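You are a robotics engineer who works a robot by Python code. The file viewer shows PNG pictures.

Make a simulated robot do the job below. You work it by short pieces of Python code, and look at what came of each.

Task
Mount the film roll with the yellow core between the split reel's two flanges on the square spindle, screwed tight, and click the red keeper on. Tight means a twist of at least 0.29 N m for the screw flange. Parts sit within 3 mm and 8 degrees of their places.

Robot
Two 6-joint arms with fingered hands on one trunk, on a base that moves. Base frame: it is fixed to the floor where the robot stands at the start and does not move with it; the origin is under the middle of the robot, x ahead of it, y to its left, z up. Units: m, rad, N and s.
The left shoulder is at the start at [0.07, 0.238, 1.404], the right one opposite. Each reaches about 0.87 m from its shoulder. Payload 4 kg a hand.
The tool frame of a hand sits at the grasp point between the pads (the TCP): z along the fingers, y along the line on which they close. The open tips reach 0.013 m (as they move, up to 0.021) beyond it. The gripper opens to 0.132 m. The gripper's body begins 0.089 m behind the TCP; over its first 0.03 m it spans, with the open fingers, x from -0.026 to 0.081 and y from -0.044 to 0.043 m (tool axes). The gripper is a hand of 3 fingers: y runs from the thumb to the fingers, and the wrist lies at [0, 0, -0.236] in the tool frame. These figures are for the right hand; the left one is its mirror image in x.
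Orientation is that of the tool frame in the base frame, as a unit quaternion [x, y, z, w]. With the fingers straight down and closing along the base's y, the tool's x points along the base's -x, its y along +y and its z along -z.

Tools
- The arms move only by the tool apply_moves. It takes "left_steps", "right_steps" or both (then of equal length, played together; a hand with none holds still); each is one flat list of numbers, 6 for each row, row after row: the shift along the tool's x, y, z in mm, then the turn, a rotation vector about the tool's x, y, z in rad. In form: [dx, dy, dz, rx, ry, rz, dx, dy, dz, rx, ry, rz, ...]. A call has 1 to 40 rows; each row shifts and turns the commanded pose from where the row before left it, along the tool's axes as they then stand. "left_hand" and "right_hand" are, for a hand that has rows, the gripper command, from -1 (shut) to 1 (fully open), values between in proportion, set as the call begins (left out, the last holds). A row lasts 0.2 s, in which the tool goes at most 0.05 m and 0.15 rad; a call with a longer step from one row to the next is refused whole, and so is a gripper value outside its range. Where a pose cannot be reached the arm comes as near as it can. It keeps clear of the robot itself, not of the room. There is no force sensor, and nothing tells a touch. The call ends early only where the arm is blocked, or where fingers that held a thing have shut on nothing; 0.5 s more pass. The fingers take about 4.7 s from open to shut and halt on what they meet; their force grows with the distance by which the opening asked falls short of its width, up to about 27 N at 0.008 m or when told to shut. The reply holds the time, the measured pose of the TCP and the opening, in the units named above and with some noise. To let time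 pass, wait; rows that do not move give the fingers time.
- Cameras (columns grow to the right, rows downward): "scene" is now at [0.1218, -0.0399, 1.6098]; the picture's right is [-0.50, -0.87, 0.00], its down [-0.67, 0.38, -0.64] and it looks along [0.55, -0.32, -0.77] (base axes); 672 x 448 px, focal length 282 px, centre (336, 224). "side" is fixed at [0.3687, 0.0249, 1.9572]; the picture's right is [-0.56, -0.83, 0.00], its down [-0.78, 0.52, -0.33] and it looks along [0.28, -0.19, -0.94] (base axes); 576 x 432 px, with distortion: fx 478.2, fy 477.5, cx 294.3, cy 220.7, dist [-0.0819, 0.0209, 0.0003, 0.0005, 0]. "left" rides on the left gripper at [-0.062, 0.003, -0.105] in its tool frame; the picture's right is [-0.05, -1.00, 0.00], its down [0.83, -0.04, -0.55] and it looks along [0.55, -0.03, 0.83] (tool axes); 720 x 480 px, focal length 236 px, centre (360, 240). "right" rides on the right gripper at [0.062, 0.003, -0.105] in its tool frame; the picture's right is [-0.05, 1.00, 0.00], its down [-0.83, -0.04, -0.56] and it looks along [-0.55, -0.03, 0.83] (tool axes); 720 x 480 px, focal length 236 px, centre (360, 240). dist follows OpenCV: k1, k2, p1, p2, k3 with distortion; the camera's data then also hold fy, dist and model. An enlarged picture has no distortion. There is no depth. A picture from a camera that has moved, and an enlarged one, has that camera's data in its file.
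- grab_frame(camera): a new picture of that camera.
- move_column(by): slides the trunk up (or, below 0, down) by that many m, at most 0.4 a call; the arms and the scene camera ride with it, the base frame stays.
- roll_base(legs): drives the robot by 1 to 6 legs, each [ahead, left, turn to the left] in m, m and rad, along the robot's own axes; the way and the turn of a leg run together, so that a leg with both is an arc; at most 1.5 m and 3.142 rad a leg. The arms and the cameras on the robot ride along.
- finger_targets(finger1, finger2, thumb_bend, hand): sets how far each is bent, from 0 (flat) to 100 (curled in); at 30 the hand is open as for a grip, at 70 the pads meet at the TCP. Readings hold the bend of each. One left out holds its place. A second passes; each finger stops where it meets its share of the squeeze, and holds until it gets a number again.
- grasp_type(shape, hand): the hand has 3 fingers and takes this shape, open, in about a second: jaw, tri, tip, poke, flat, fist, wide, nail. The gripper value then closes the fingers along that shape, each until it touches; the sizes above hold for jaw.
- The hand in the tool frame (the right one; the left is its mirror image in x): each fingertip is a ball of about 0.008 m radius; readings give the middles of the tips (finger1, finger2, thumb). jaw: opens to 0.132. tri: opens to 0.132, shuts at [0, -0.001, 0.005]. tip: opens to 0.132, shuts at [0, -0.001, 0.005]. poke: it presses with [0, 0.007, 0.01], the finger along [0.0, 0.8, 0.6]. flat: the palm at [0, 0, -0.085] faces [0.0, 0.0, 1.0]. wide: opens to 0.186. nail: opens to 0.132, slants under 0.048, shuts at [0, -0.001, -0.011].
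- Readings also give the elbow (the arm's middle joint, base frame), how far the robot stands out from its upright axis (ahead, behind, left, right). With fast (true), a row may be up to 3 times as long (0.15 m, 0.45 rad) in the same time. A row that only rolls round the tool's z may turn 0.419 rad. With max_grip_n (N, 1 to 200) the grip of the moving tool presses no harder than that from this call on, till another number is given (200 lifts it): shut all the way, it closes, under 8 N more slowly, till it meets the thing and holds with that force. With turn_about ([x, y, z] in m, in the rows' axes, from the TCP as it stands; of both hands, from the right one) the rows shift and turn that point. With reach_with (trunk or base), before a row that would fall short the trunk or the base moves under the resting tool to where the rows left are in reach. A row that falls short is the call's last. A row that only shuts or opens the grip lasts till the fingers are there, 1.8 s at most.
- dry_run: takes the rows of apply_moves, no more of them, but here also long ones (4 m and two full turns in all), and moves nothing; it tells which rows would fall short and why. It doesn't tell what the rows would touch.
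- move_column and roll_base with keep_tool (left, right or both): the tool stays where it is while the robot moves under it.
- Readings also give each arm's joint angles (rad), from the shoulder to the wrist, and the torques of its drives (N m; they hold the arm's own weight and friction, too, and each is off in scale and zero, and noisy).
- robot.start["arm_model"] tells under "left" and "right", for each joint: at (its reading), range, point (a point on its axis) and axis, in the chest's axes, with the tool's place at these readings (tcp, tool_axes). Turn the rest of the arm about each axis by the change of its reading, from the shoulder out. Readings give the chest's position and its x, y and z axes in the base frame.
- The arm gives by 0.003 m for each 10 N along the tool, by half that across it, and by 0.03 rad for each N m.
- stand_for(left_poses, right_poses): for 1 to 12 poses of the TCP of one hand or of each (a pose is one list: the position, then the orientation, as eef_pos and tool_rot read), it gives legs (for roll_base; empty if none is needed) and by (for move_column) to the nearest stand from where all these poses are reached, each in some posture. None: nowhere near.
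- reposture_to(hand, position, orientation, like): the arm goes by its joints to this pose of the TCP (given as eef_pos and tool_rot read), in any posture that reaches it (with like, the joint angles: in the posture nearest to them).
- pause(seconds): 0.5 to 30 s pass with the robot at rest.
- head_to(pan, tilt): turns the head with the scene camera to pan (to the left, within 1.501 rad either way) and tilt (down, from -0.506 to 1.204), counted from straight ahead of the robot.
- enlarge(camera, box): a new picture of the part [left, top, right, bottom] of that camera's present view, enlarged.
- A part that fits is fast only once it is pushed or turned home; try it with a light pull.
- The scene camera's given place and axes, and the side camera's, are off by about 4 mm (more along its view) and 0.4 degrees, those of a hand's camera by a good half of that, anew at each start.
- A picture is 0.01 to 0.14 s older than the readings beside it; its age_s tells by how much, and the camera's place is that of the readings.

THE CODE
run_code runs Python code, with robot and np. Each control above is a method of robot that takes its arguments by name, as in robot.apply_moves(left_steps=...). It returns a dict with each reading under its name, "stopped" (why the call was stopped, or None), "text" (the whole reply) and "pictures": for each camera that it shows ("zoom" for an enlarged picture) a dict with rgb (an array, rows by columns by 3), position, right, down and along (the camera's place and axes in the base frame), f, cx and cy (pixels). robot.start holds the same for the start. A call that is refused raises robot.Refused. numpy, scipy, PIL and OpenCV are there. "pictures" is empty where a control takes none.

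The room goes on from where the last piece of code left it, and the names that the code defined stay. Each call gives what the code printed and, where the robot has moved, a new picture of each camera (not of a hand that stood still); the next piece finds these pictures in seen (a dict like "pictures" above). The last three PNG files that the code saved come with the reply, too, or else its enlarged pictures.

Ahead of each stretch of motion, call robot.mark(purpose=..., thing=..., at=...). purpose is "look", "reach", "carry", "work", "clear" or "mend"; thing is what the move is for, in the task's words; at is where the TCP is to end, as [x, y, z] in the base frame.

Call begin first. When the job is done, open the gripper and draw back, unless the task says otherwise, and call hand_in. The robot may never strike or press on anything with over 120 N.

Request:
begin()

```text
The code runs in /workdir/runs/start0.
clock: 0.0
left_eef_pos: [0.6565, 0.2367, 1.0209]
left_tool_rot: [-0.002, 1.0, 0.0, -0.001]
left_opening: 0.132
left_shape: jaw
left_bend: [30.0, 30.0, 30.0]
left_fingertips: [[-0.0116, 0.0739, 0.0044], [0.0117, 0.074, 0.005], [0.0003, -0.0755, 0.0038]]
left_joint angles: [0.892, 0.0, 0.0, 0.881, 0.002, -1.772, 1.571]
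left_joint torques: [14.71, 0.3, -0.77, 7.88, 0.37, -0.09, 0.03]
left_elbow: [0.3392, 0.2392, 1.2258]
right_eef_pos: [0.3628, -0.3354, 1.1398]
right_tool_rot: [0.0, 1.0, 0.001, -0.001]
right_opening: 0.1318
right_shape: jaw
right_bend: [30.0, 30.0, 30.0]
right_fingertips: [[0.012, 0.0744, 0.0051], [-0.0124, 0.074, 0.0054], [0.0005, -0.0746, 0.0041]]
right_joint angles: [-0.363, 2.25, 0.0, 2.33, -1.326, 0.845, 2.367]
right_joint torques: [8.55, 8.11, 0.78, -2.07, 0.03, 0.02, -0.05]
right_elbow: [0.1652, -0.4869, 1.583]
trunk travel left (down, up): [-0.849, 0.091]
robot x, y, heading: [-0.0022, -0.0053, 0.001]
stands out: [0.744, 0.235, 0.32, 0.569]
chest position: [0.0048, -0.0019, 1.402]
chest axes: [[1.0, 0.0, -0.0028], [0.0, 1.0, 0.0007], [0.0028, -0.0007, 1.0]]
head pan, tilt: [-0.522, 0.876]
at 0 s; pictures: scene, right, left, side
```

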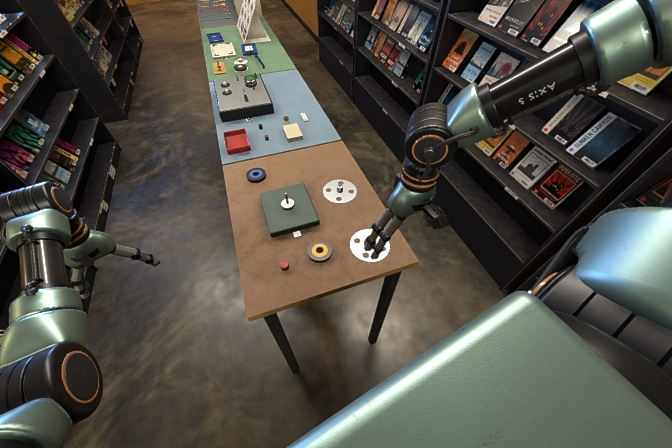

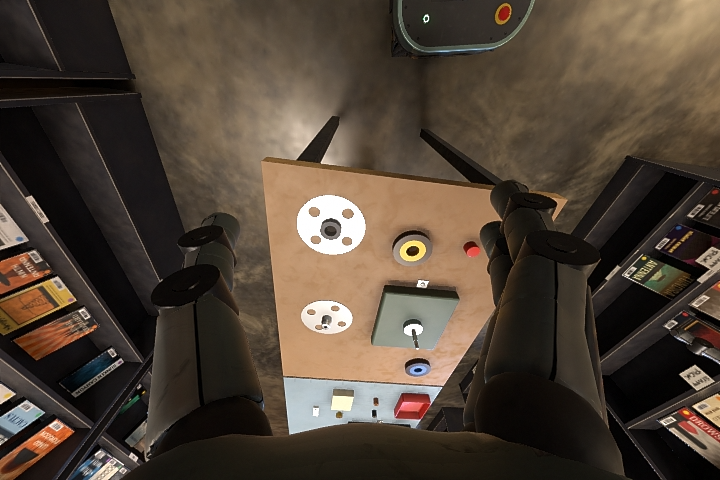

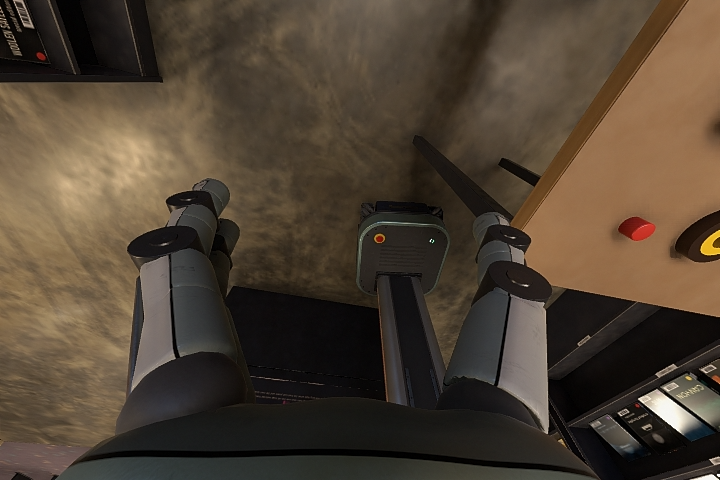

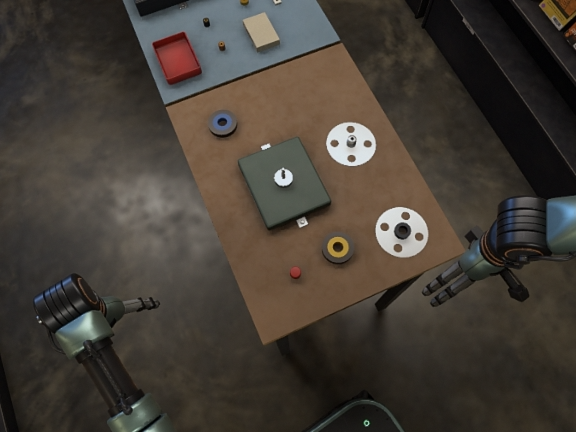

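```python
print(robot.start.keys())
print(robot.start['arm_model'])
for k,p in robot.start['pictures'].items():
    print(k, {a:(b if a!='rgb' else b.shape) for a,b in p.items()})
a=robot.enlarge(camera='side', box=[200,95,440,275])
b=robot.enlarge(camera='scene', box=[230,160,410,280])
c=robot.enlarge(camera='right', box=[280,180,500,390])
print({k:v for k,v in a['pictures']['zoom'].items() if k!='rgb'})
print(a['text'])
```

```text
dict_keys(['stopped', 'text', 'clock', 'left_eef_pos', 'left_tool_rot', 'left_opening', 'left_shape', 'left_bend', 'left_fingertips', 'left_joint angles', 'left_joint torques', 'left_elbow', 'right_eef_pos', 'right_tool_rot', 'right_opening', 'right_shape', 'right_bend', 'right_fingertips', 'right_joint angles', 'right_joint torques', 'right_elbow', 'trunk travel left (down, up)', 'robot x, y, heading', 'stands out', 'chest position', 'chest axes', 'head pan, tilt', 'pictures', 'arm_model'])
{'left': {'at': [0.89169, 0.00052, 0.0, 0.88122, 0.00087, -1.77099, 1.57167], 'range': [[-1.15192, 2.96706], [-0.40143, 2.56563], [0.0, 0.0], [0.03491, 2.51327], [-2.86234, 2.86234], [-2.00713, 2.00713], [-3.00197, 3.00197]], 'point': [[0.066, 0.1689, 0.0005], [0.066, 0.2387, 0.0005], [0.141, 0.2387, -0.0597], [0.3347, 0.2387, -0.1768], [0.4396, 0.2388, -0.1856], [0.6497, 0.2389, -0.142], [0.6499, 0.2388, -0.197]], 'axis': [[0.0, -1.0, 0.0007], [0.6259, 0.0006, 0.7799], [0.0, 0.0, 0.0], [0.0004, -1.0, 0.0004], [-0.9791, -0.0005, -0.2034], [0.0002, -1.0, 0.0013], [-0.0047, 0.0013, 1.0]], 'slides': [False, False, False, False, False, False, False], 'tcp': [0.6508, 0.2386, -0.3783], 'tool_axes': [[-1.0, -0.0011, -0.0047], [-0.001, 1.0, -0.0013], [0.0047, -0.0013, -1.0]]}, 'right': {'at': [-0.36303, 2.25043, 0.0, 2.33036, -1.3268, 0.84544, 2.36667], 'range':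 [[-1.15192, 2.96706], [-0.40143, 2.56563], [0.0, 0.0], [0.03491, 2.51327], [-2.86234, 2.86234], [-2.00713, 2.00713], [-3.00197, 3.00197]], 'point': [[0.066, -0.1669, 0.0007], [0.066, -0.2367, 0.0008], [0.0873, -0.3114, 0.0574], [0.165, -0.4859, 0.179], [0.2422, -0.4487, 0.1177], [0.355, -0.3339, -0.0241], [0.3553, -0.3339, -0.0791]], 'axis': [[0.0, -1.0, 0.0007], [-0.9358, 0.0003, 0.3525], [0.0, 0.0, 0.0], [0.2742, 0.629, 0.7274], [0.526, 0.5352, -0.661], [-0.715, 0.6991, -0.0029], [0.0044, 0.0003, -1.0]], 'slides': [False, False, False, False, False, False, False], 'tcp': [0.3561, -0.3338, -0.2604], 'tool_axes': [[-1.0, -0.0008, -0.0044], [-0.0008, 1.0, 0.0003], [0.0044, 0.0003, -1.0]]}}
scene {'position': array([ 0.1218, -0.0399,  1.6098]), 'right': array([-4.990e-01, -8.666e-01,  8.000e-04]), 'down': array([-0.668 ,  0.384 , -0.6374]), 'along': array([ 0.5521, -0.3186, -0.7705]), 'f': 281.7, 'cx': 336.0, 'cy': 224.0, 'age_s': 0.015, 'rgb': (448, 672, 3)}
right {'position': array([ 0.3001, -0.3329,  1.2435]), 'right': array([0.0503, 0.9987, 0.0019]), 'down': array([ 0.8319, -0.043 ,  0.5534]), 'along': array([ 0.5527, -0.0263, -0.8329]), 'f': 235.6, 'cx': 360.0, 'cy': 240.0, 'age_s': 0.027, 'rgb': (480, 720, 3)}
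left {'position': array([0.7188, 0.2395, 1.1263]), 'right': array([ 0.0536, -0.9986,  0.0011]), 'down': array([-0.8309, -0.044 ,  0.5547]), 'along': array([-0.5538, -0.0307, -0.8321]), 'f': 235.6, 'cx': 360.0, 'cy': 240.0, 'age_s': 0.036, 'rgb': (480, 720, 3)}
side {'position': array([0.3687, 0.0249, 1.9572]), 'right': array([-0.5566, -0.8308,  0.    ]), 'down': array([-0.7829,  0.5244, -0.3348]), 'along': array([ 0.2782, -0.1864, -0.9423]), 'f': 478.2, 'cx': 294.3, 'cy': 220.7, 'fy': 477.5, 'dist': array([-0.0819,  0.0209,  0.0003,  0.0005,  0.    ]), 'model': 'radial', 'age_s': 0.072, 'rgb': (432, 576, 3)}
{'position': array([0.3687, 0.0249, 1.9572]), 'right': array([-0.5566, -0.8308,  0.    ]), 'down': array([-0.7829,  0.5244, -0.3348]), 'along': array([ 0.2782, -0.1864, -0.9423]), 'f': 1134.6, 'cx': 225.7, 'cy': 303.8, 'age_s': 0.072}
2.37 times; it has an f, cx and cy of its own
at 0 s; pictures: 002_zoom.png, 003_zoom.png, 004_zoom.png
```

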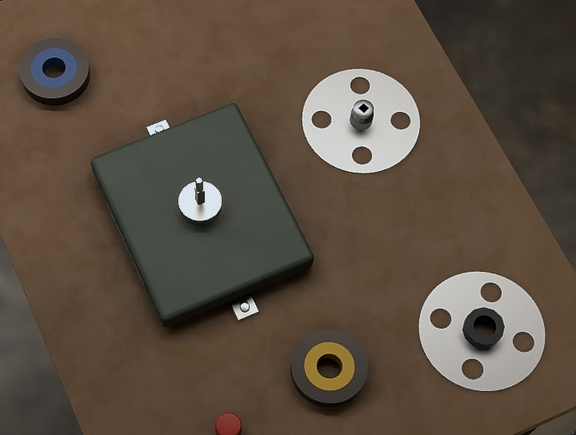

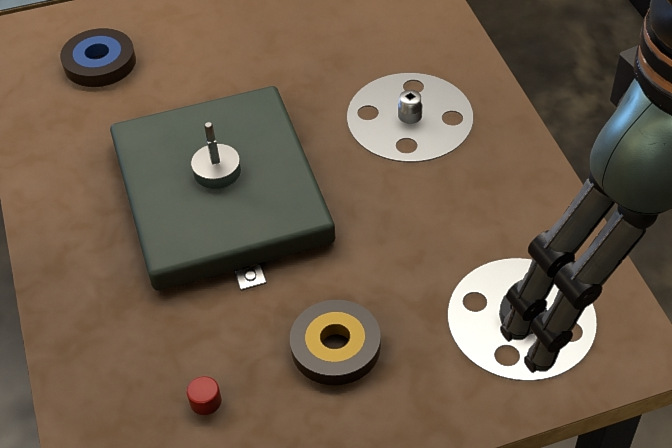

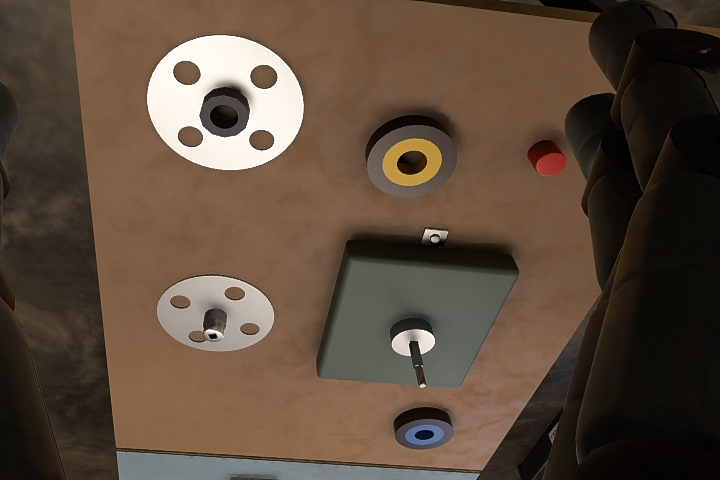

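```python
from PIL import Image, ImageDraw
import cv2
from scipy.spatial.transform import Rotation as R
Z={}
def zoom(name,cam,cx,cy,w=None):
    W,H={'side':(576,432),'scene':(672,448),'right':(720,480),'left':(720,480)}[cam]
    if w is None: w=W/6
    h=w*H/W
    r=robot.enlarge(camera=cam, box=[cx-w/2,cy-h/2,cx+w/2,cy+h/2])
    Z[name]=r['pictures']['zoom']; return Z[name]
def sheet(names,fn,sc=1):
    ims=[Image.fromarray(Z[n]['rgb']) for n in names]
    ims=[i.resize((i.width*sc,i.height*sc),Image.BICUBIC) for i in ims]
    W=sum(i.width for i in ims);H=max(i.height for i in ims)
    o=Image.new('RGB',(W,H));x=0
    for i in ims: o.paste(i,(x,0));x+=i.width
    o.save(fn)
def ray(p,u,v):
    d=p['along']+p['right']*(u-p['cx'])/p['f']+p['down']*(v-p['cy'])/p.get('fy',p['f'])
    return np.array(p['position']),d/np.linalg.norm(d)
def proj(p,X):
    d=np.array(X)-p['position']
    z=d@p['along']
    return np.stack([p['cx']+p['f']*(d@p['right'])/z, p['cy']+p.get('fy',p['f'])*(d@p['down'])/z],-1)
def onz(p,u,v,z):
    o,d=ray(p,u,v); return o+d*(z-o[2])/d[2]
def tri(obs):
    A=np.zeros((3,3));b=np.zeros(3);rs=[]
    for p,u,v in obs:
        o,d=ray(p,u,v);M=np.eye(3)-np.outer(d,d);A+=M;b+=M@o;rs.append((o,M))
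    X=np.linalg.solve(A,b)
    return X,[round(float(np.linalg.norm(M@(X-o))),4) for o,M in rs]
zoom('sp_side','side',284,177);zoom('sp_scene','scene',287,201);zoom('sp_right','right',414,332)
zoom('hub_side','side',351,143);zoom('hub_scene','scene',340,190);zoom('hub_right','right',326,317)
zoom('nut_side','side',402,231);zoom('nut_scene','scene',370,245);zoom('nut_right','right',331,225)
sheet(['sp_side','sp_scene','sp_right'],'a.png');sheet(['hub_side','hub_scene','hub_right'],'b.png');sheet(['nut_side','nut_scene','nut_right'],'c.png')
```

```text
at 0 s; pictures: a.png, b.png, c.png
```

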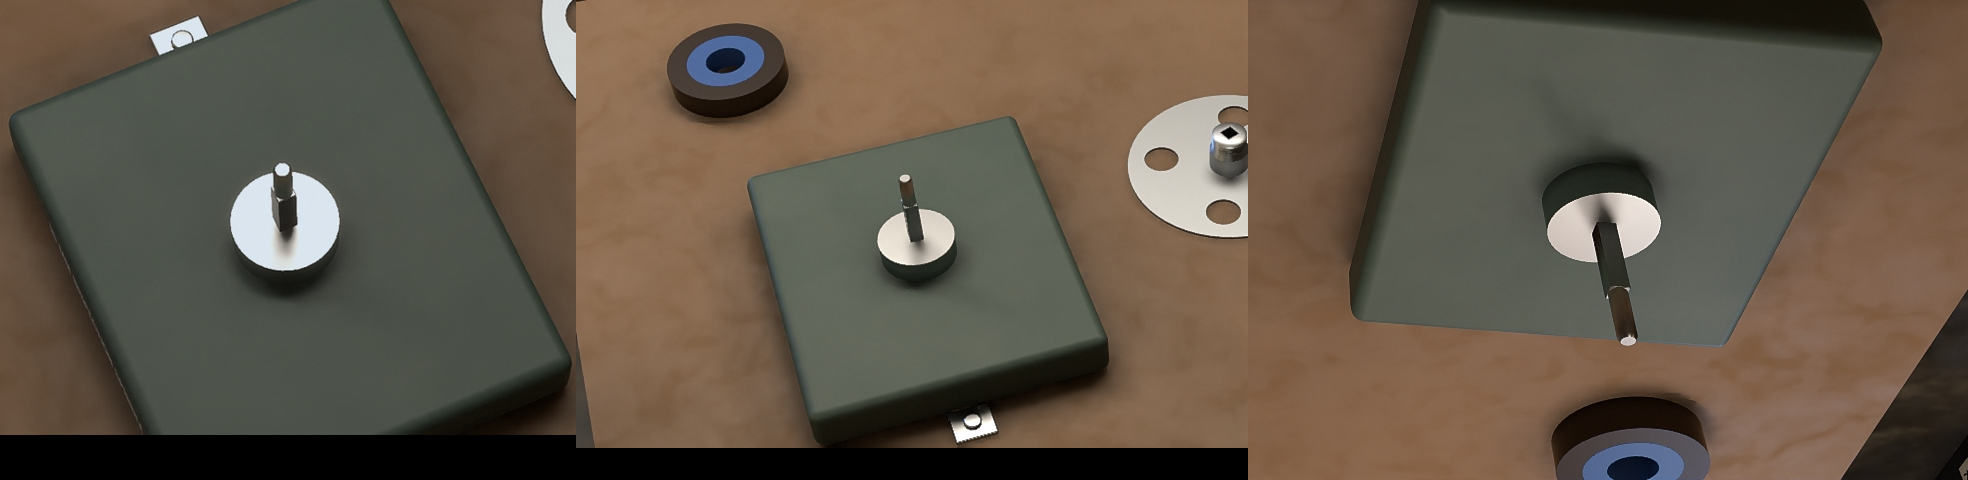

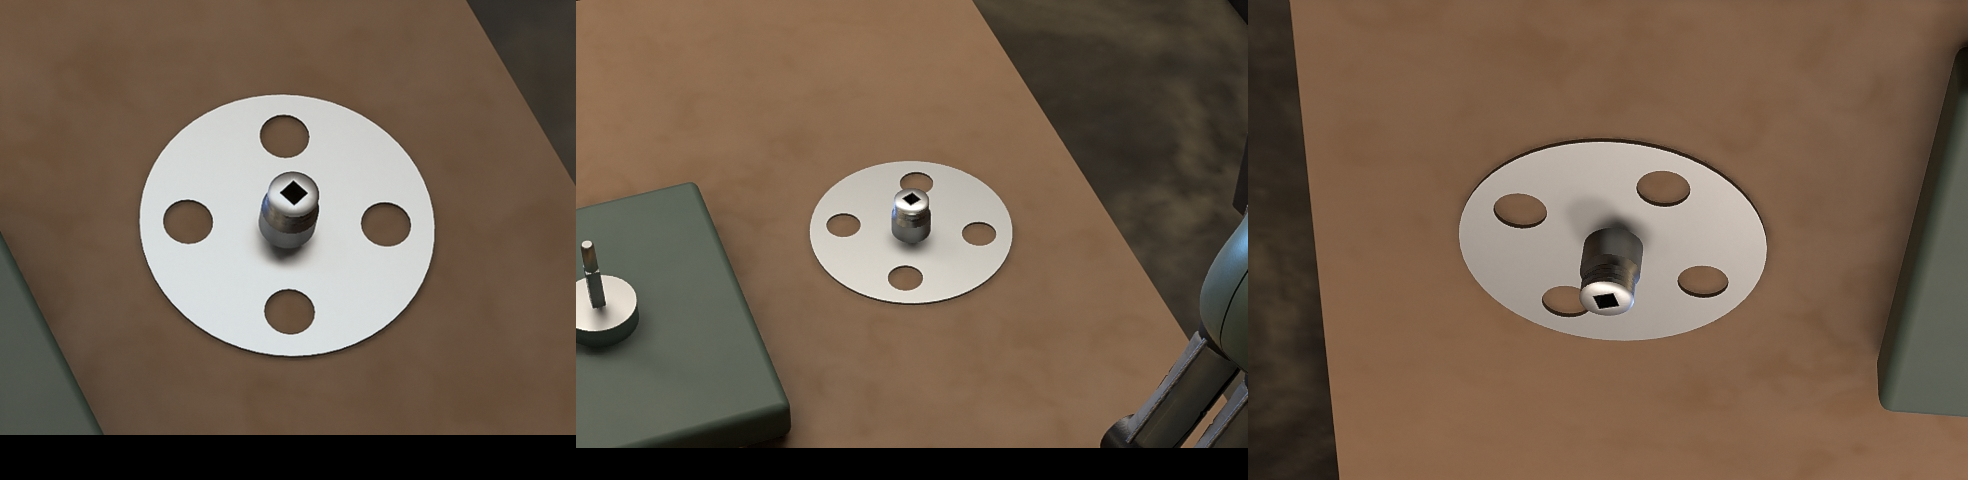

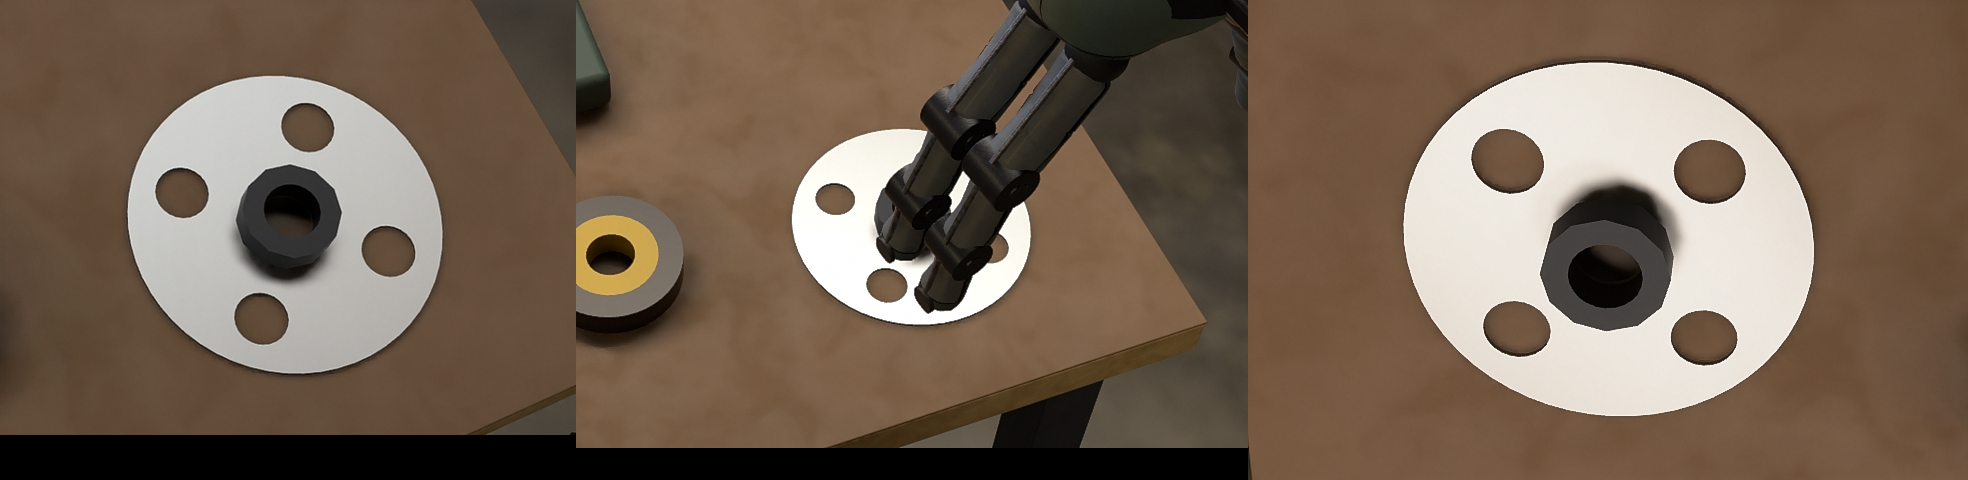

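```python
zoom('roll_side','side',320,257);zoom('roll_scene','scene',305,257);zoom('roll_right','right',438,247)
def crops(items,fn,sc=5):
    ims=[]
    for n,cx,cy,hw,hh in items:
        p=Z[n] if isinstance(n,str) else n
        x0,y0=int(cx-hw),int(cy-hh)
        im=Image.fromarray(p['rgb']).crop((x0,y0,x0+2*hw,y0+2*hh)).resize((2*hw*sc,2*hh*sc),Image.BICUBIC)
        d=ImageDraw.Draw(im)
        for x in range((x0//10+1)*10,x0+2*hw,10):
            d.line([((x-x0)*sc,0),((x-x0)*sc,6)],fill=(0,255,0))
            if x%20==0:d.text(((x-x0)*sc-8,8),str(x),fill=(0,255,0))
        for y in range((y0//10+1)*10,y0+2*hh,10):
            d.line([(0,(y-y0)*sc),(6,(y-y0)*sc)],fill=(0,255,0))
            if y%20==0:d.text((8,(y-y0)*sc-5),str(y),fill=(0,255,0))
        ims.append(im)
    W=sum(i.width for i in ims);H=max(i.height for i in ims)
    o=Image.new('RGB',(W,H));x=0
    for i in ims: o.paste(i,(x,0));x+=i.width
    o.save(fn)
sheet(['roll_side','roll_scene','roll_right'],'a.png')
crops([('sp_side',285,220,60,70),('sp_scene',340,230,50,70),('sp_right',356,260,66,100)],'b.png')
crops([('hub_side',290,215,40,50),('hub_scene',336,215,40,50),('hub_right',362,270,40,50)],'c.png',8)
```

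```text
at 0 s; pictures: a.png, b.png, c.png
```

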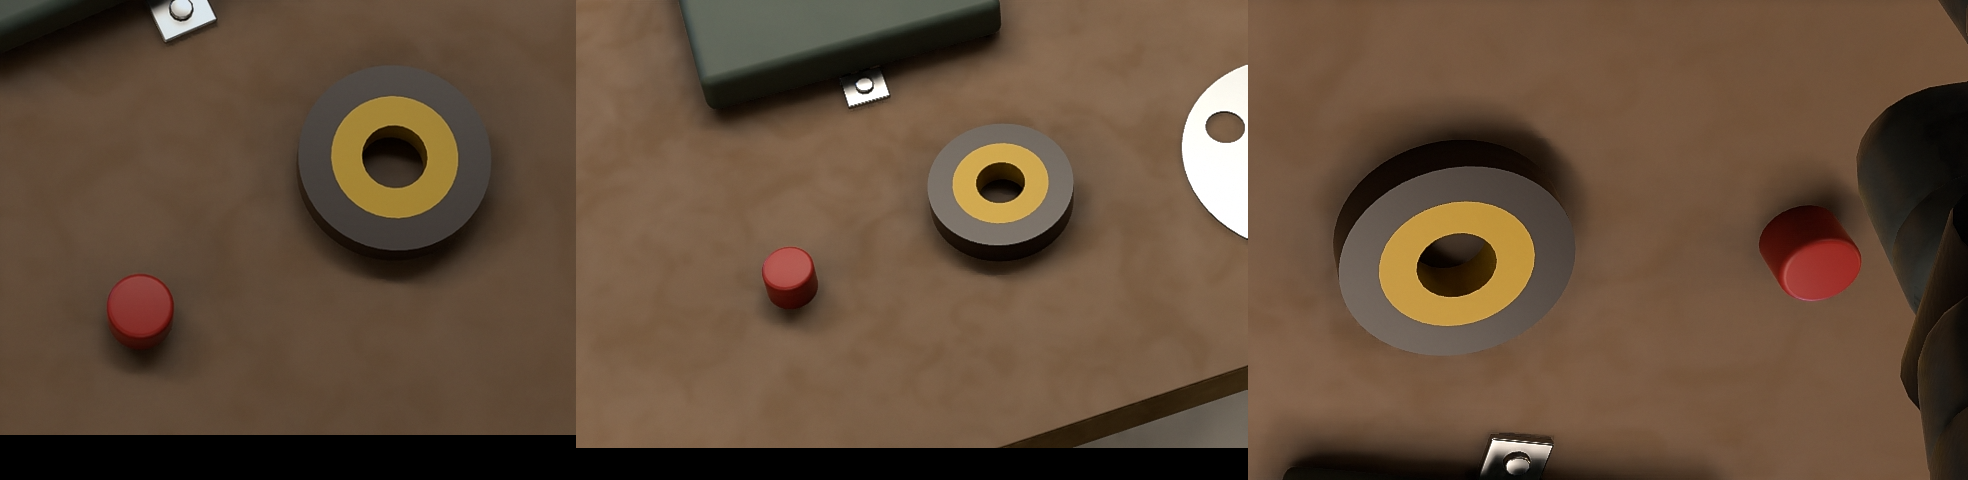

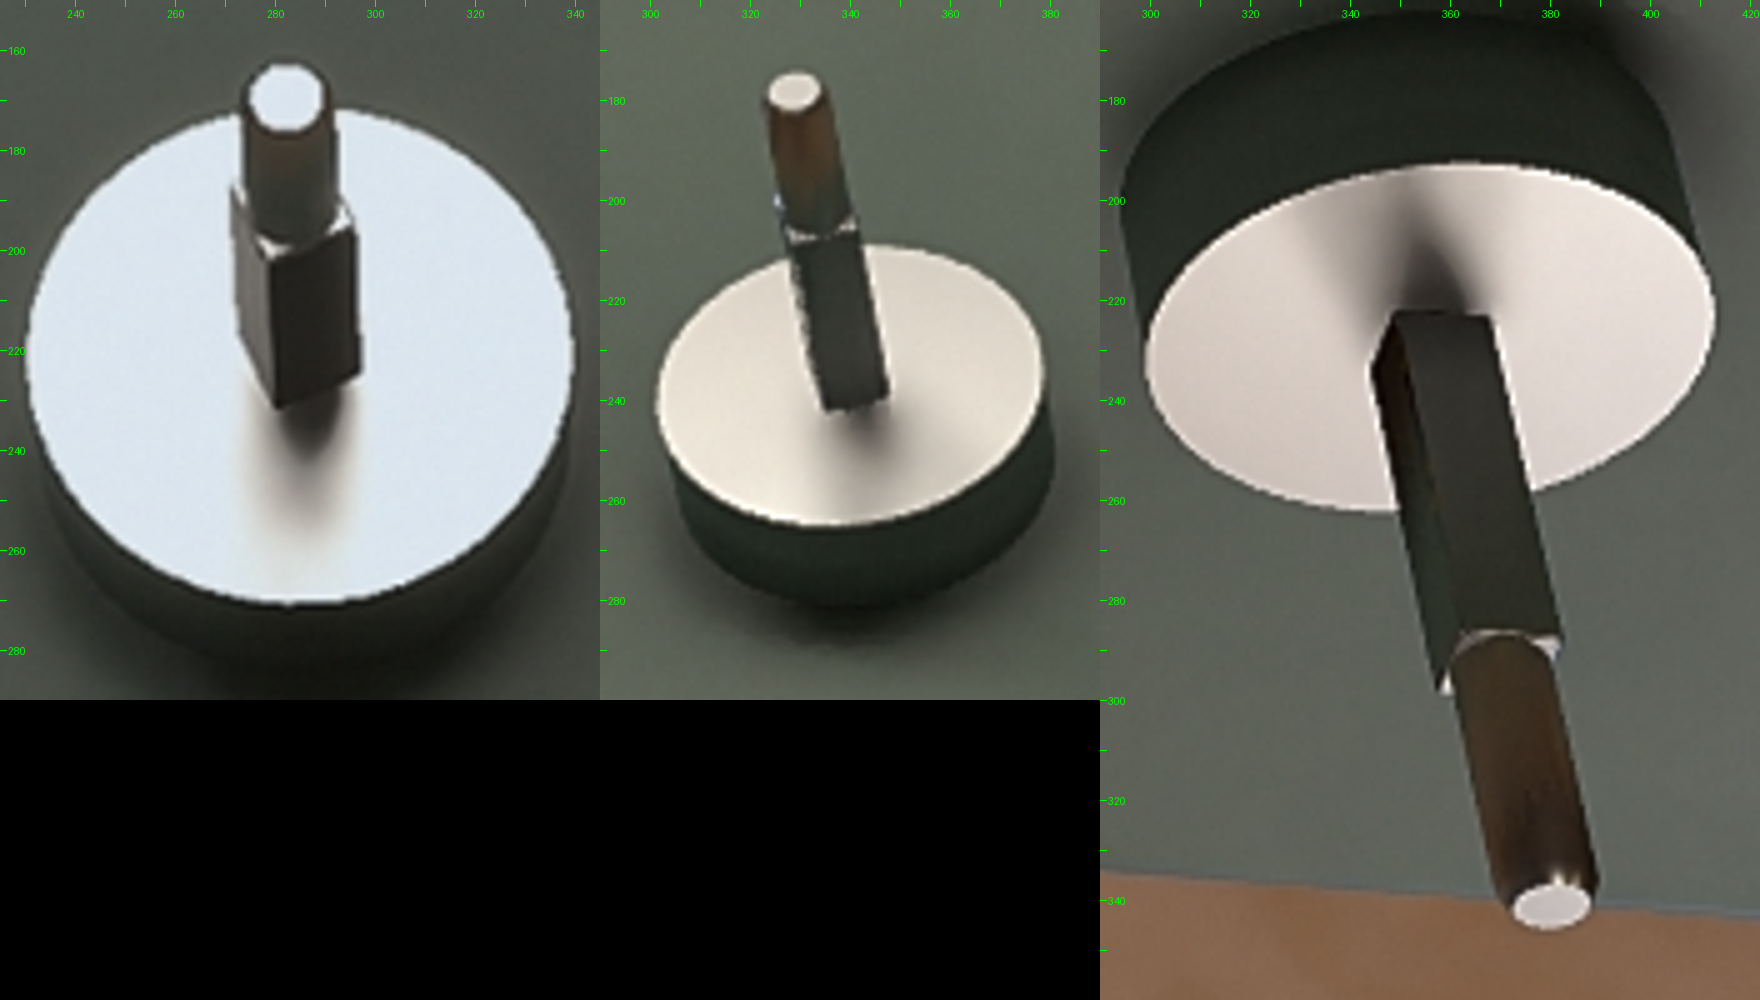

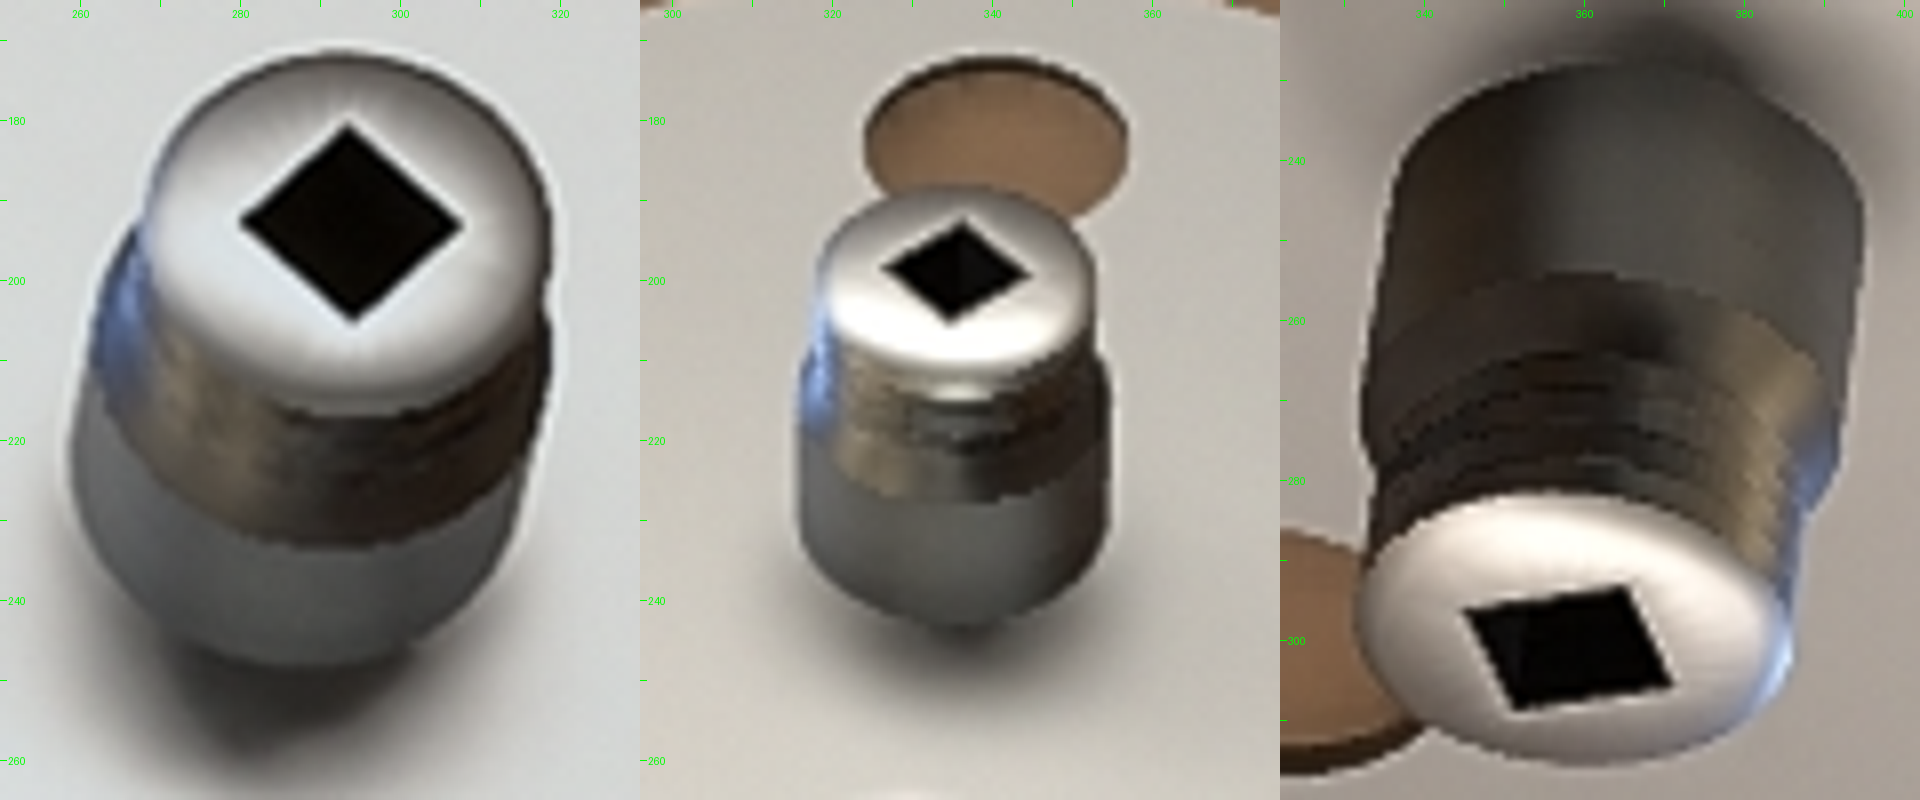

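```python
np.set_printoptions(precision=4,suppress=True,linewidth=160)
F={
'sp_top':[('sp_side',282.4,169.6),('sp_scene',328.8,178.2),('sp_right',380.4,341.2)],
'collar':[('sp_side',285,221.2),('sp_scene',340,236.8),('sp_right',356,227.5)],
'hub_top':[('hub_side',293.8,192.8),('hub_scene',335.4,198.8),('hub_right',358,301)],
'hub_fl':[('hub_side',287.5,225),('hub_scene',335,231),('hub_right',365,243)],
'nut_top':[('nut_side',292,210),('nut_right',357,276)],
'nut_fl':[('nut_side',285,224),('nut_scene',335,225),('nut_right',360,240)],
'roll':[('roll_side',395,156.5),('roll_scene',424.5,182.5),('roll_right',208.5,265)],
'keep':[('roll_side',140.5,305.5),('roll_scene',211.5,268),('roll_right',574,269.5)],
}
for k,v in F.items():
    print(k,*tri([(Z[n],a,b) for n,a,b in v]))
```

```text
sp_top [ 0.7906 -0.2299  0.9473] [0.0054, 0.0053, 0.002]
collar [ 0.7904 -0.2298  0.9001] [0.0056, 0.0056, 0.0021]
hub_top [ 0.7886 -0.4387  0.8862] [0.0057, 0.0058, 0.0025]
hub_fl [ 0.7884 -0.4389  0.8584] [0.0057, 0.0059, 0.0028]
nut_top [ 0.526  -0.3974  0.8668] [0.0017, 0.0017]
nut_fl [ 0.5235 -0.3975  0.8575] [0.004, 0.0052, 0.0036]
roll [ 0.5776 -0.2425  0.8753] [0.0044, 0.0045, 0.0019]
keep [ 0.5836 -0.1252  0.8777] [0.0043, 0.0045, 0.0017]
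at 0 s; pictures: none, as the robot has not moved
```

```python
S=robot.start['pictures']
def undist(p,u,v):
    if 'dist' not in p: return u,v
    K=np.array([[p['f'],0,p['cx']],[0,p['fy'],p['cy']],[0,0,1]])
    q=cv2.undistortPoints(np.array([[[u,v]]],float),K,p['dist'],P=K)[0,0]
    return q
print('table corner L',tri([(S['side'],*undist(S['side'],263,344)),(S['scene'],248,317),(S['right'],566,197)]))
print('table corner R',tri([(S['side'],*undist(S['side'],466,252)),(S['scene'],418,262),(S['right'],262,161)]))
print('leg L foot',tri([(S['scene'],297,372),(S['right'],423,132),(S['left'],416,139)]))
print('leg R foot',tri([(S['scene'],372,342),(S['right'],335,119),(S['left'],502,161)]))
print('estop',tri([(S['right'],503,13),(S['left'],379,238)]))
print('green',tri([(S['right'],426,18),(S['left'],432,241),(S['side'],*undist(S['side'],367,423))]))
for z in (0.2,0.3): print('base front',onz(S['right'],450,55,z),onz(S['left'],403,205,z))
for i in range(4):
    r=robot.grab_frame(camera='right')
    p=r['pictures']['right'];print(p['position'],p['along'],p['right'],r.keys())
q=[0,1,0,0]
P=[[0.79,-0.23,0.92],[0.79,-0.23,1.0],[0.789,-0.439,0.875],[0.789,-0.439,0.98],[0.524,-0.397,0.87],[0.578,-0.2425,0.87],[0.584,-0.125,0.87]]
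print(robot.stand_for(right_poses=[p+q for p in P])['text'])
zoom('base_left','left',440,210,240);zoom('base_right','right',440,110,300)
sheet(['base_left','base_right'],'a.png')
```

```text
table corner L (array([0.4898, 0.0249, 0.8559]), [0.0051, 0.0073, 0.0043])
table corner R (array([ 0.3957, -0.4902,  0.8654]), [0.0021, 0.0015, 0.0022])
leg L foot (array([ 0.519 , -0.0309, -0.0252]), [0.005, 0.0038, 0.0022])
leg R foot (array([ 0.4434, -0.4592, -0.0216]), [0.0067, 0.0074, 0.0019])
estop (array([0.141 , 0.123 , 0.2382]), [0.0022, 0.0022])
green (array([ 0.1409, -0.1165,  0.2432]), [0.0015, 0.0026, 0.0012])
base front [ 0.2331 -0.0125  0.2   ] [0.2927 0.0304 0.2   ]
base front [ 0.2395 -0.0432  0.3   ] [0.3387 0.0529 0.3   ]
[ 0.3001 -0.3329  1.2435] [ 0.5527 -0.0263 -0.8329] [0.0503 0.9987 0.0019] dict_keys(['stopped', 'text', 'taken', 'pictures'])
[ 0.3001 -0.3329  1.2435] [ 0.5527 -0.0263 -0.8329] [0.0503 0.9987 0.0019] dict_keys(['stopped', 'text', 'taken', 'pictures'])
[ 0.3001 -0.3329  1.2435] [ 0.5527 -0.0263 -0.8329] [0.0503 0.9987 0.0019] dict_keys(['stopped', 'text', 'taken', 'pictures'])
[ 0.3001 -0.3329  1.2435] [ 0.5527 -0.0263 -0.8329] [0.0503 0.9987 0.0019] dict_keys(['stopped', 'text', 'taken', 'pictures'])
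legs: [[0.15, -0.15, 0.0], [0.0, 0.0, 0.524]]
by: 0.0
at 0 s; pictures: scene, side, a.png
```

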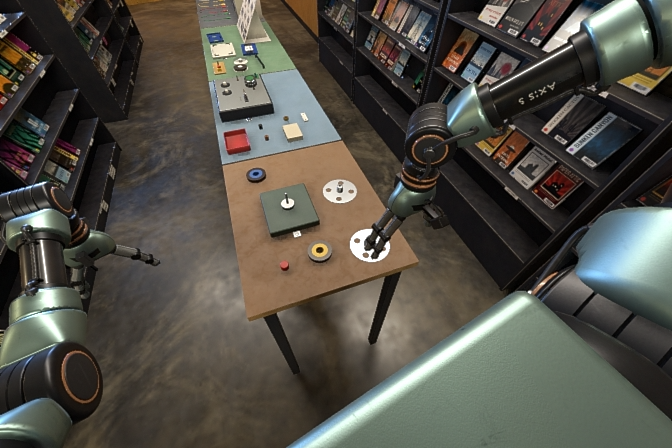

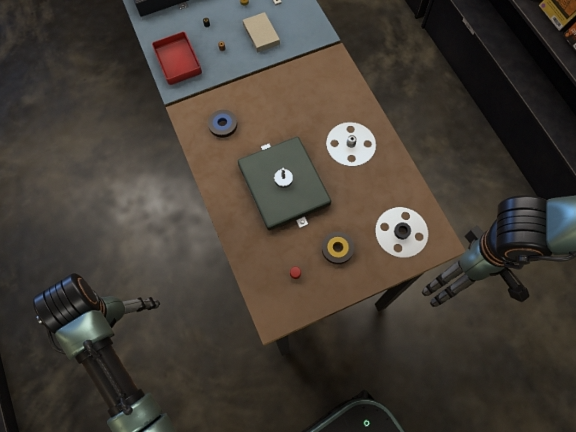

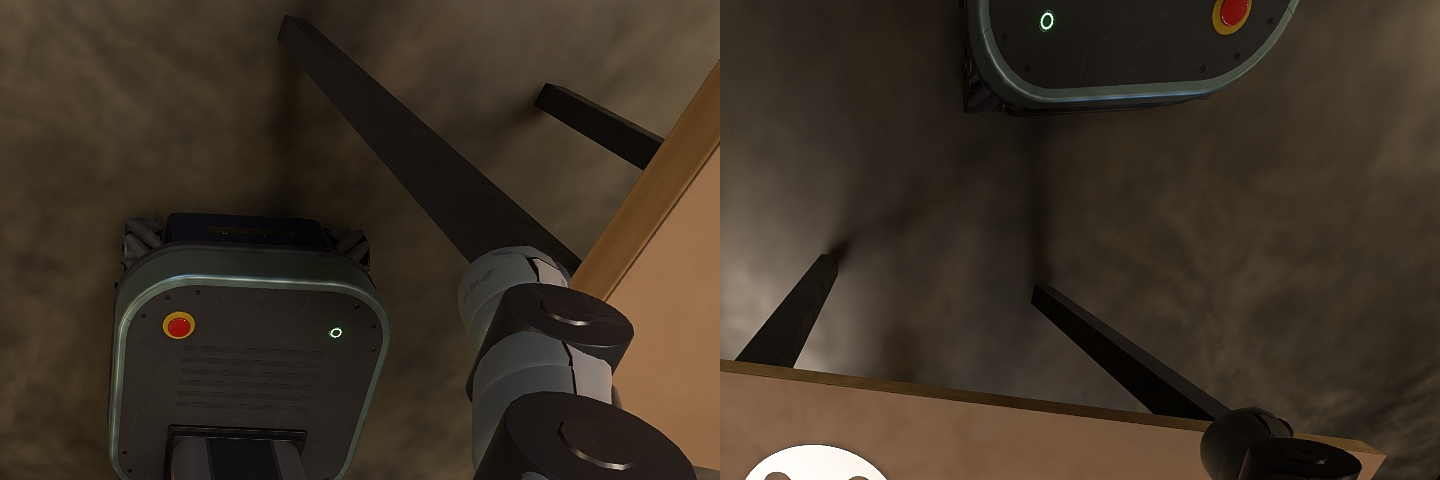

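```python
from scipy.optimize import least_squares
AM=robot.start['arm_model']
def fk(q,side='right',pts=False):
    m=AM[side];Rm=np.eye(3);t=np.zeros(3);PP=[];AX=[]
    for i in range(7):
        a=np.array(m['axis'][i]);p=np.array(m['point'][i])
        PP.append(Rm@p+t);AX.append(Rm@a)
        if np.linalg.norm(a)<.5: continue
        Ri=cv2.Rodrigues(a/np.linalg.norm(a)*(q[i]-m['at'][i]))[0]
        t=t+Rm@(p-Ri@p);Rm=Rm@Ri
    X=Rm@np.array(m['tcp'])+t;A=Rm@np.array(m['tool_axes']).T
    return (X,A,np.array(PP),np.array(AX)) if pts else (X,A)
def Rz(a): return R.from_rotvec([0,0,a]).as_matrix()
D0=np.diag([-1.,1,-1])
def down(yaw): return Rz(yaw)@D0
IDX=[0,1,3,4,5,6]
def ik(X,A,q0,side='right'):
    def f(x):
        q=np.zeros(7);q[IDX]=x;p,a=fk(q,side)
        return np.r_[p-X,0.3*cv2.Rodrigues(a@A.T)[0].ravel()]
    s=least_squares(f,np.array(q0)[IDX],method='lm')
    q=np.zeros(7);q[IDX]=s.x
    return q,np.linalg.norm(s.fun)
def ikb(X,yaw,b,q0=[.5,0,0,1.1,0,-1.6,-1.5]):
    Rb=Rz(b[2]);c=np.array([b[0]+0.005,b[1],1.402+b[3]])
    return ik(Rb.T@(np.array(X)-c),Rb.T@down(yaw),q0)
for q0 in ([.5,0,0,1.1,0,-1.6,-1.5],[.5,0,0,1.1,0,1.6,1.5]): print(fk(np.array(q0)))
for b in ([.2,0,0,0],[.21,0,0,-0.04],[.2,-0.05,0.15,0],[.17,-0.1,0.35,0]):
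    print(b)
    for X in P+[[0.584,-0.125,1.0],[0.524,-0.397,1.0]]:
        print('  ',X,*ikb(X,0,b))
```

```text
(array([ 0.5636, -0.237 , -0.5217]), array([[-0.9975,  0.0708,  0.0028],
       [ 0.0708,  0.9975, -0.0006],
       [-0.0028, -0.0004, -1.    ]]))
(array([ 0.5485, -0.2368, -0.0496]), array([[-0.9956, -0.0708, -0.0612],
       [ 0.0708, -0.9975,  0.0007],
       [-0.0611, -0.0036,  0.9981]]))
[0.2, 0, 0, 0]
   [0.79, -0.23, 0.92] [ 0.5831 -0.0139  0.      1.092  -0.011  -1.6779 -1.5644] 2.9120963079823264e-06
   [0.79, -0.23, 1.0] [ 0.6208 -0.0154  0.      1.2845 -0.0126 -1.9081 -1.566 ] 6.826968921430001e-16
   [0.789, -0.439, 0.875] [ 0.7622  0.3413  0.      0.5584  0.2501 -1.3599 -1.8655] 2.5438405243138006e-16
   [0.789, -0.439, 0.98] [ 0.6895  0.403   0.      1.0021  0.3112 -1.7281 -1.7863] 2.603703785810335e-16
   [0.524, -0.397, 0.87] [-0.3507  0.6936  0.      1.8881  0.6491 -1.4722 -1.3691] 1.3597399555105182e-16
   [0.578, -0.2425, 0.87] [-0.1235  0.0219  0.      1.8656  0.0228 -1.7448 -1.5643] 2.0014830212433605e-16
   [0.584, -0.125, 0.87] [-0.116  -0.4075  0.      1.7863 -0.4056 -1.6556 -1.656 ] 4.710277376051325e-16
   [0.584, -0.125, 1.0] [-0.0402 -0.6259  0.      2.0871 -0.6802 -1.947  -1.8869] 2.7755575615628914e-16
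   [0.524, -0.397, 1.0] [-0.5849  1.5705  0.      2.1961  1.2034 -1.1089 -0.8583] 0.00023468947755720862
[0.21, 0, 0, -0.04]
   [0.79, -0.23, 0.92] [ 0.5585 -0.0152  0.      1.2588 -0.0127 -1.8202 -1.5659] 2.618455766672135e-16
   [0.79, -0.23, 1.0] [ 0.6294 -0.0167  0.      1.4023 -0.0144 -2.0345 -1.5674] 4.2001807449902774e-16
   [0.789, -0.439, 0.875] [ 0.6475  0.3789  0.      0.871   0.2995 -1.5578 -1.8114] 3.3306690738754696e-16
   [0.789, -0.439, 0.98] [ 0.6703  0.4384  0.      1.151   0.3538 -1.8555 -1.7519] 2.9893669801409083e-16
   [0.524, -0.397, 0.87] [-0.4239  0.8709  0.      2.0235  0.7794 -1.4599 -1.2275] 2.0014830212433605e-16
   [0.578, -0.2425, 0.87] [-0.1367  0.0264  0.      2.0059  0.0281 -1.8719 -1.559 ] 3.3306690738754696e-16
   [0.584, -0.125, 0.87] [-0.1442 -0.487   0.      1.9256 -0.489  -1.7435 -1.7366] 3.764949453935611e-16
   [0.584, -0.125, 1.0] [-0.0232 -0.7488  0.      2.1814 -0.838  -1.986  -2.0113] 4.577566798522237e-16
   [0.524, -0.397, 1.0] [-0.4712  1.5705  0.      2.2493  1.2677 -1.251  -0.8376] 0.020052267612705517
[0.2, -0.05, 0.15, 0]
   [0.79, -0.23, 0.92] [ 0.4609  0.0652  0.      1.2835  0.0599 -1.7478 -1.4395] 4.710277376051325e-16
   [0.79, -0.23, 1.0] [ 0.5135  0.0743  0.      1.4585  0.071  -1.9751 -1.4297] 1.5700924586837752e-16
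   [0.789, -0.439, 0.875] [ 0.4559  0.4704  0.      0.9903  0.4202 -1.5028 -1.6727] 2.2887833992611187e-16
   [0.789, -0.439, 0.98] [ 0.4524  0.5698  0.      1.2928  0.5198 -1.7879 -1.5729] 3.597533769998862e-16
   [0.524, -0.397, 0.87] [-0.5754  0.8247  0.      2.0229  0.6893 -1.3301 -1.0844] 2.9893669801409083e-16
   [0.578, -0.2425, 0.87] [-0.227   0.0404  0.      1.9603  0.0406 -1.7359 -1.4052] 2.0014830212433605e-16
   [0.584, -0.125, 0.87] [-0.1673 -0.4105  0.      1.8388 -0.4054 -1.6526 -1.5271] 2.897767167584095e-16
   [0.584, -0.125, 1.0] [-0.0929 -0.6514  0.      2.1431 -0.701  -1.9321 -1.7794] 2.7894008272968645e-16
   [0.524, -0.397, 1.0] [-0.682   1.5705  0.      2.3044  1.0812 -1.1386 -0.5649] 0.02813690431907642
[0.17, -0.1, 0.35, 0]
   [0.79, -0.23, 0.92] [ 0.4088  0.2288  0.      1.3329  0.2135 -1.7503 -1.2751] 7.043575467574348e-16
   [0.79, -0.23, 1.0] [ 0.4625  0.2622  0.      1.5047  0.2551 -1.9723 -1.2392] 2.830524433501838e-16
   [0.789, -0.439, 0.875] [ 0.2724  0.6454  0.      1.1173  0.6211 -1.4783 -1.4888] 2.9893669801409083e-16
   [0.789, -0.439, 0.98] [ 0.2489  0.8083  0.      1.3985  0.785  -1.702  -1.3461] 5.266250202865052e-16
   [0.524, -0.397, 0.87] [-0.7606  0.9931  0.      2.0789  0.7299 -1.1507 -0.7584] 2.498001805406602e-16
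   [0.578, -0.2425, 0.87] [-0.2625  0.1594  0.      1.9824  0.1564 -1.7177 -1.1565] 3.3306690738754696e-16
   [0.584, -0.125, 0.87] [-0.121  -0.2763  0.      1.8317 -0.2762 -1.7037 -1.2919] 1.594436429147036e-16
   [0.584, -0.125, 1.0] [-0.0198 -0.4254  0.      2.1354 -0.4868 -2.0636 -1.474 ] 3.6506759942727966e-16
   [0.524, -0.397, 1.0] [-0.7669  1.5705  0.      2.3565  0.9851 -1.1554 -0.2797] 0.05031355741752586
at 0 s; pictures: none, as the robot has not moved
```

```python
PP=[[0.79,-0.23,0.92],[0.79,-0.23,1.02],[0.789,-0.439,0.875],[0.524,-0.397,0.87],[0.524,-0.397,0.94],[0.584,-0.125,0.87],[0.584,-0.125,0.92]]
for b in ([.21,0.02,0,0.02],[.21,0.0,0.1,0.03],[.2,-0.03,0.2,0.04],[.19,-0.06,0.3,0.05],[.18,-0.05,0.3,0.04],[.17,-0.08,0.4,0.05]):
    Rb=Rz(b[2]);leg=Rb.T@(np.array([0.505,-0.03,0])-[b[0],b[1],0])
    print(b,'leg in robot frame',leg)
    for X in PP:
        q,e=ikb(X,0,b);print('  ',X,q,round(e,4))
```

```text
[0.21, 0.02, 0, 0.02] leg in robot frame [ 0.295 -0.05   0.   ]
   [0.79, -0.23, 0.92] [ 0.5444  0.0267  0.      1.0913  0.0235 -1.6386 -1.5832] 0.0
   [0.79, -0.23, 1.02] [ 0.5876  0.0314  0.      1.3396  0.0285 -1.9301 -1.5783] 0.0
   [0.789, -0.439, 0.875] [ 0.8187  0.3633  0.      0.3756  0.2594 -1.2415 -1.928 ] 0.0
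   [0.524, -0.397, 0.87] [-0.3827  0.7234  0.      1.8186  0.6771 -1.3809 -1.4048] 0.0
   [0.524, -0.397, 0.94] [-0.4666  1.0151  0.      2.0145  0.8885 -1.3676 -1.1894] 0.0
   [0.584, -0.125, 0.87] [-0.1453 -0.3277  0.      1.7763 -0.3241 -1.6231 -1.6367] 0.0
   [0.584, -0.125, 0.92] [-0.14   -0.3914  0.      1.9198 -0.394  -1.7566 -1.704 ] 0.0
[0.21, 0.0, 0.1, 0.03] leg in robot frame [ 0.2905 -0.0593  0.    ]
   [0.79, -0.23, 0.92] [ 0.4512  0.1069  0.      1.1987  0.097  -1.6546 -1.5098] 0.0
   [0.79, -0.23, 1.02] [ 0.498   0.1272  0.      1.4442  0.1206 -1.946  -1.4878] 0.0
   [0.789, -0.439, 0.875] [ 0.5786  0.4577  0.      0.6945  0.3893 -1.3446 -1.8269] 0.0
   [0.524, -0.397, 0.87] [-0.5412  0.8183  0.      1.861   0.7246 -1.2413 -1.2485] 0.0
   [0.524, -0.397, 0.94] [-0.7365  1.2854  0.      2.0656  0.9578 -1.0583 -0.921 ] 0.0
   [0.584, -0.125, 0.87] [-0.1884 -0.2756  0.      1.7996 -0.2702 -1.6057 -1.5327] 0.0
   [0.584, -0.125, 0.92] [-0.1859 -0.3321  0.      1.9485 -0.3309 -1.7453 -1.5932] 0.0
[0.2, -0.03, 0.2, 0.04] leg in robot frame [ 0.2989 -0.0606  0.    ]
   [0.79, -0.23, 0.92] [ 0.4006  0.167   0.      1.2326  0.1545 -1.6403 -1.4262] 0.0
   [0.79, -0.23, 1.02] [ 0.4425  0.2013  0.      1.4848  0.1947 -1.9318 -1.389 ] 0.0
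   [0.789, -0.439, 0.875] [ 0.4457  0.5251  0.      0.816   0.4819 -1.351  -1.7307] 0.0
   [0.524, -0.397, 0.87] [-0.6355  0.8344  0.      1.8856  0.7086 -1.165  -1.1188] 0.0
   [0.524, -0.397, 0.94] [-0.9291  1.4567  0.      2.0986  0.9131 -0.8546 -0.6462] 0.0
   [0.584, -0.125, 0.87] [-0.1922 -0.2428  0.      1.7781 -0.2377 -1.5828 -1.4204] 0.0
   [0.584, -0.125, 0.92] [-0.1933 -0.2929  0.      1.9316 -0.2903 -1.7262 -1.4742] 0.0
[0.19, -0.06, 0.3, 0.05] leg in robot frame [ 0.3098 -0.0644  0.    ]
   [0.79, -0.23, 0.92] [ 0.3535  0.2286  0.      1.2537  0.2149 -1.6176 -1.3417] 0.0
   [0.79, -0.23, 1.02] [ 0.3881  0.2791  0.      1.5139  0.2738 -1.907  -1.2872] 0.0
   [0.789, -0.439, 0.875] [ 0.327   0.5897  0.      0.897   0.573  -1.3312 -1.6363] 0.0
   [0.524, -0.397, 0.87] [-0.7098  0.8292  0.      1.8988  0.6792 -1.1044 -1.002 ] 0.0
   [0.524, -0.397, 0.94] [-1.0797  1.5706  0.      2.1184  0.8029 -0.7208 -0.3615] 0.0008
   [0.584, -0.125, 0.87] [-0.1892 -0.2053  0.      1.7505 -0.201  -1.5604 -1.3074] 0.0
   [0.584, -0.125, 0.92] [-0.1937 -0.2475  0.      1.9086 -0.2445 -1.7077 -1.3529] 0.0
[0.18, -0.05, 0.3, 0.04] leg in robot frame [ 0.3164 -0.0769  0.    ]
   [0.79, -0.23, 0.92] [ 0.3806  0.2547  0.      1.2375  0.2369 -1.6308 -1.3535] 0.0
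   [0.79, -0.23, 1.02] [ 0.4198  0.3079  0.      1.4892  0.2987 -1.9156 -1.2969] 0.0
   [0.789, -0.439, 0.875] [ 0.3721  0.6042  0.      0.8495  0.575  -1.3383 -1.6668] 0.0
   [0.524, -0.397, 0.87] [-0.7191  0.9084  0.      1.8993  0.7411 -1.0792 -0.9785] 0.0
   [0.524, -0.397, 0.94] [-1.0388  1.5706  0.      2.0942  0.8731 -0.7444 -0.426 ] 0.0101
   [0.584, -0.125, 0.87] [-0.1703 -0.1658  0.      1.7718 -0.1628 -1.6016 -1.3039] 0.0
   [0.584, -0.125, 0.92] [-0.1681 -0.1991  0.      1.9252 -0.199  -1.753  -1.3406] 0.0
[0.17, -0.08, 0.4, 0.05] leg in robot frame [ 0.328  -0.0844  0.    ]
   [0.79, -0.23, 0.92] [ 0.3321  0.3196  0.      1.251   0.3021 -1.601  -1.2698] 0.0
   [0.79, -0.23, 1.02] [ 0.3613  0.3916  0.      1.5115  0.3844 -1.88   -1.1944] 0.0
   [0.789, -0.439, 0.875] [ 0.2545  0.6678  0.      0.9112  0.6706 -1.3037 -1.5754] 0.0
   [0.524, -0.397, 0.87] [-0.7833  0.8939  0.      1.9059  0.7052 -1.026  -0.8668] 0.0
   [0.524, -0.397, 0.94] [-1.1214  1.5706  0.      2.1093  0.7613 -0.7026 -0.234 ] 0.0104
   [0.584, -0.125, 0.87] [-0.167  -0.1225  0.      1.7424 -0.1202 -1.5769 -1.1918] 0.0
   [0.584, -0.125, 0.92] [-0.1686 -0.147   0.      1.9004 -0.1462 -1.7311 -1.2189] 0.0
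at 0 s; pictures: none, as the robot has not moved
```

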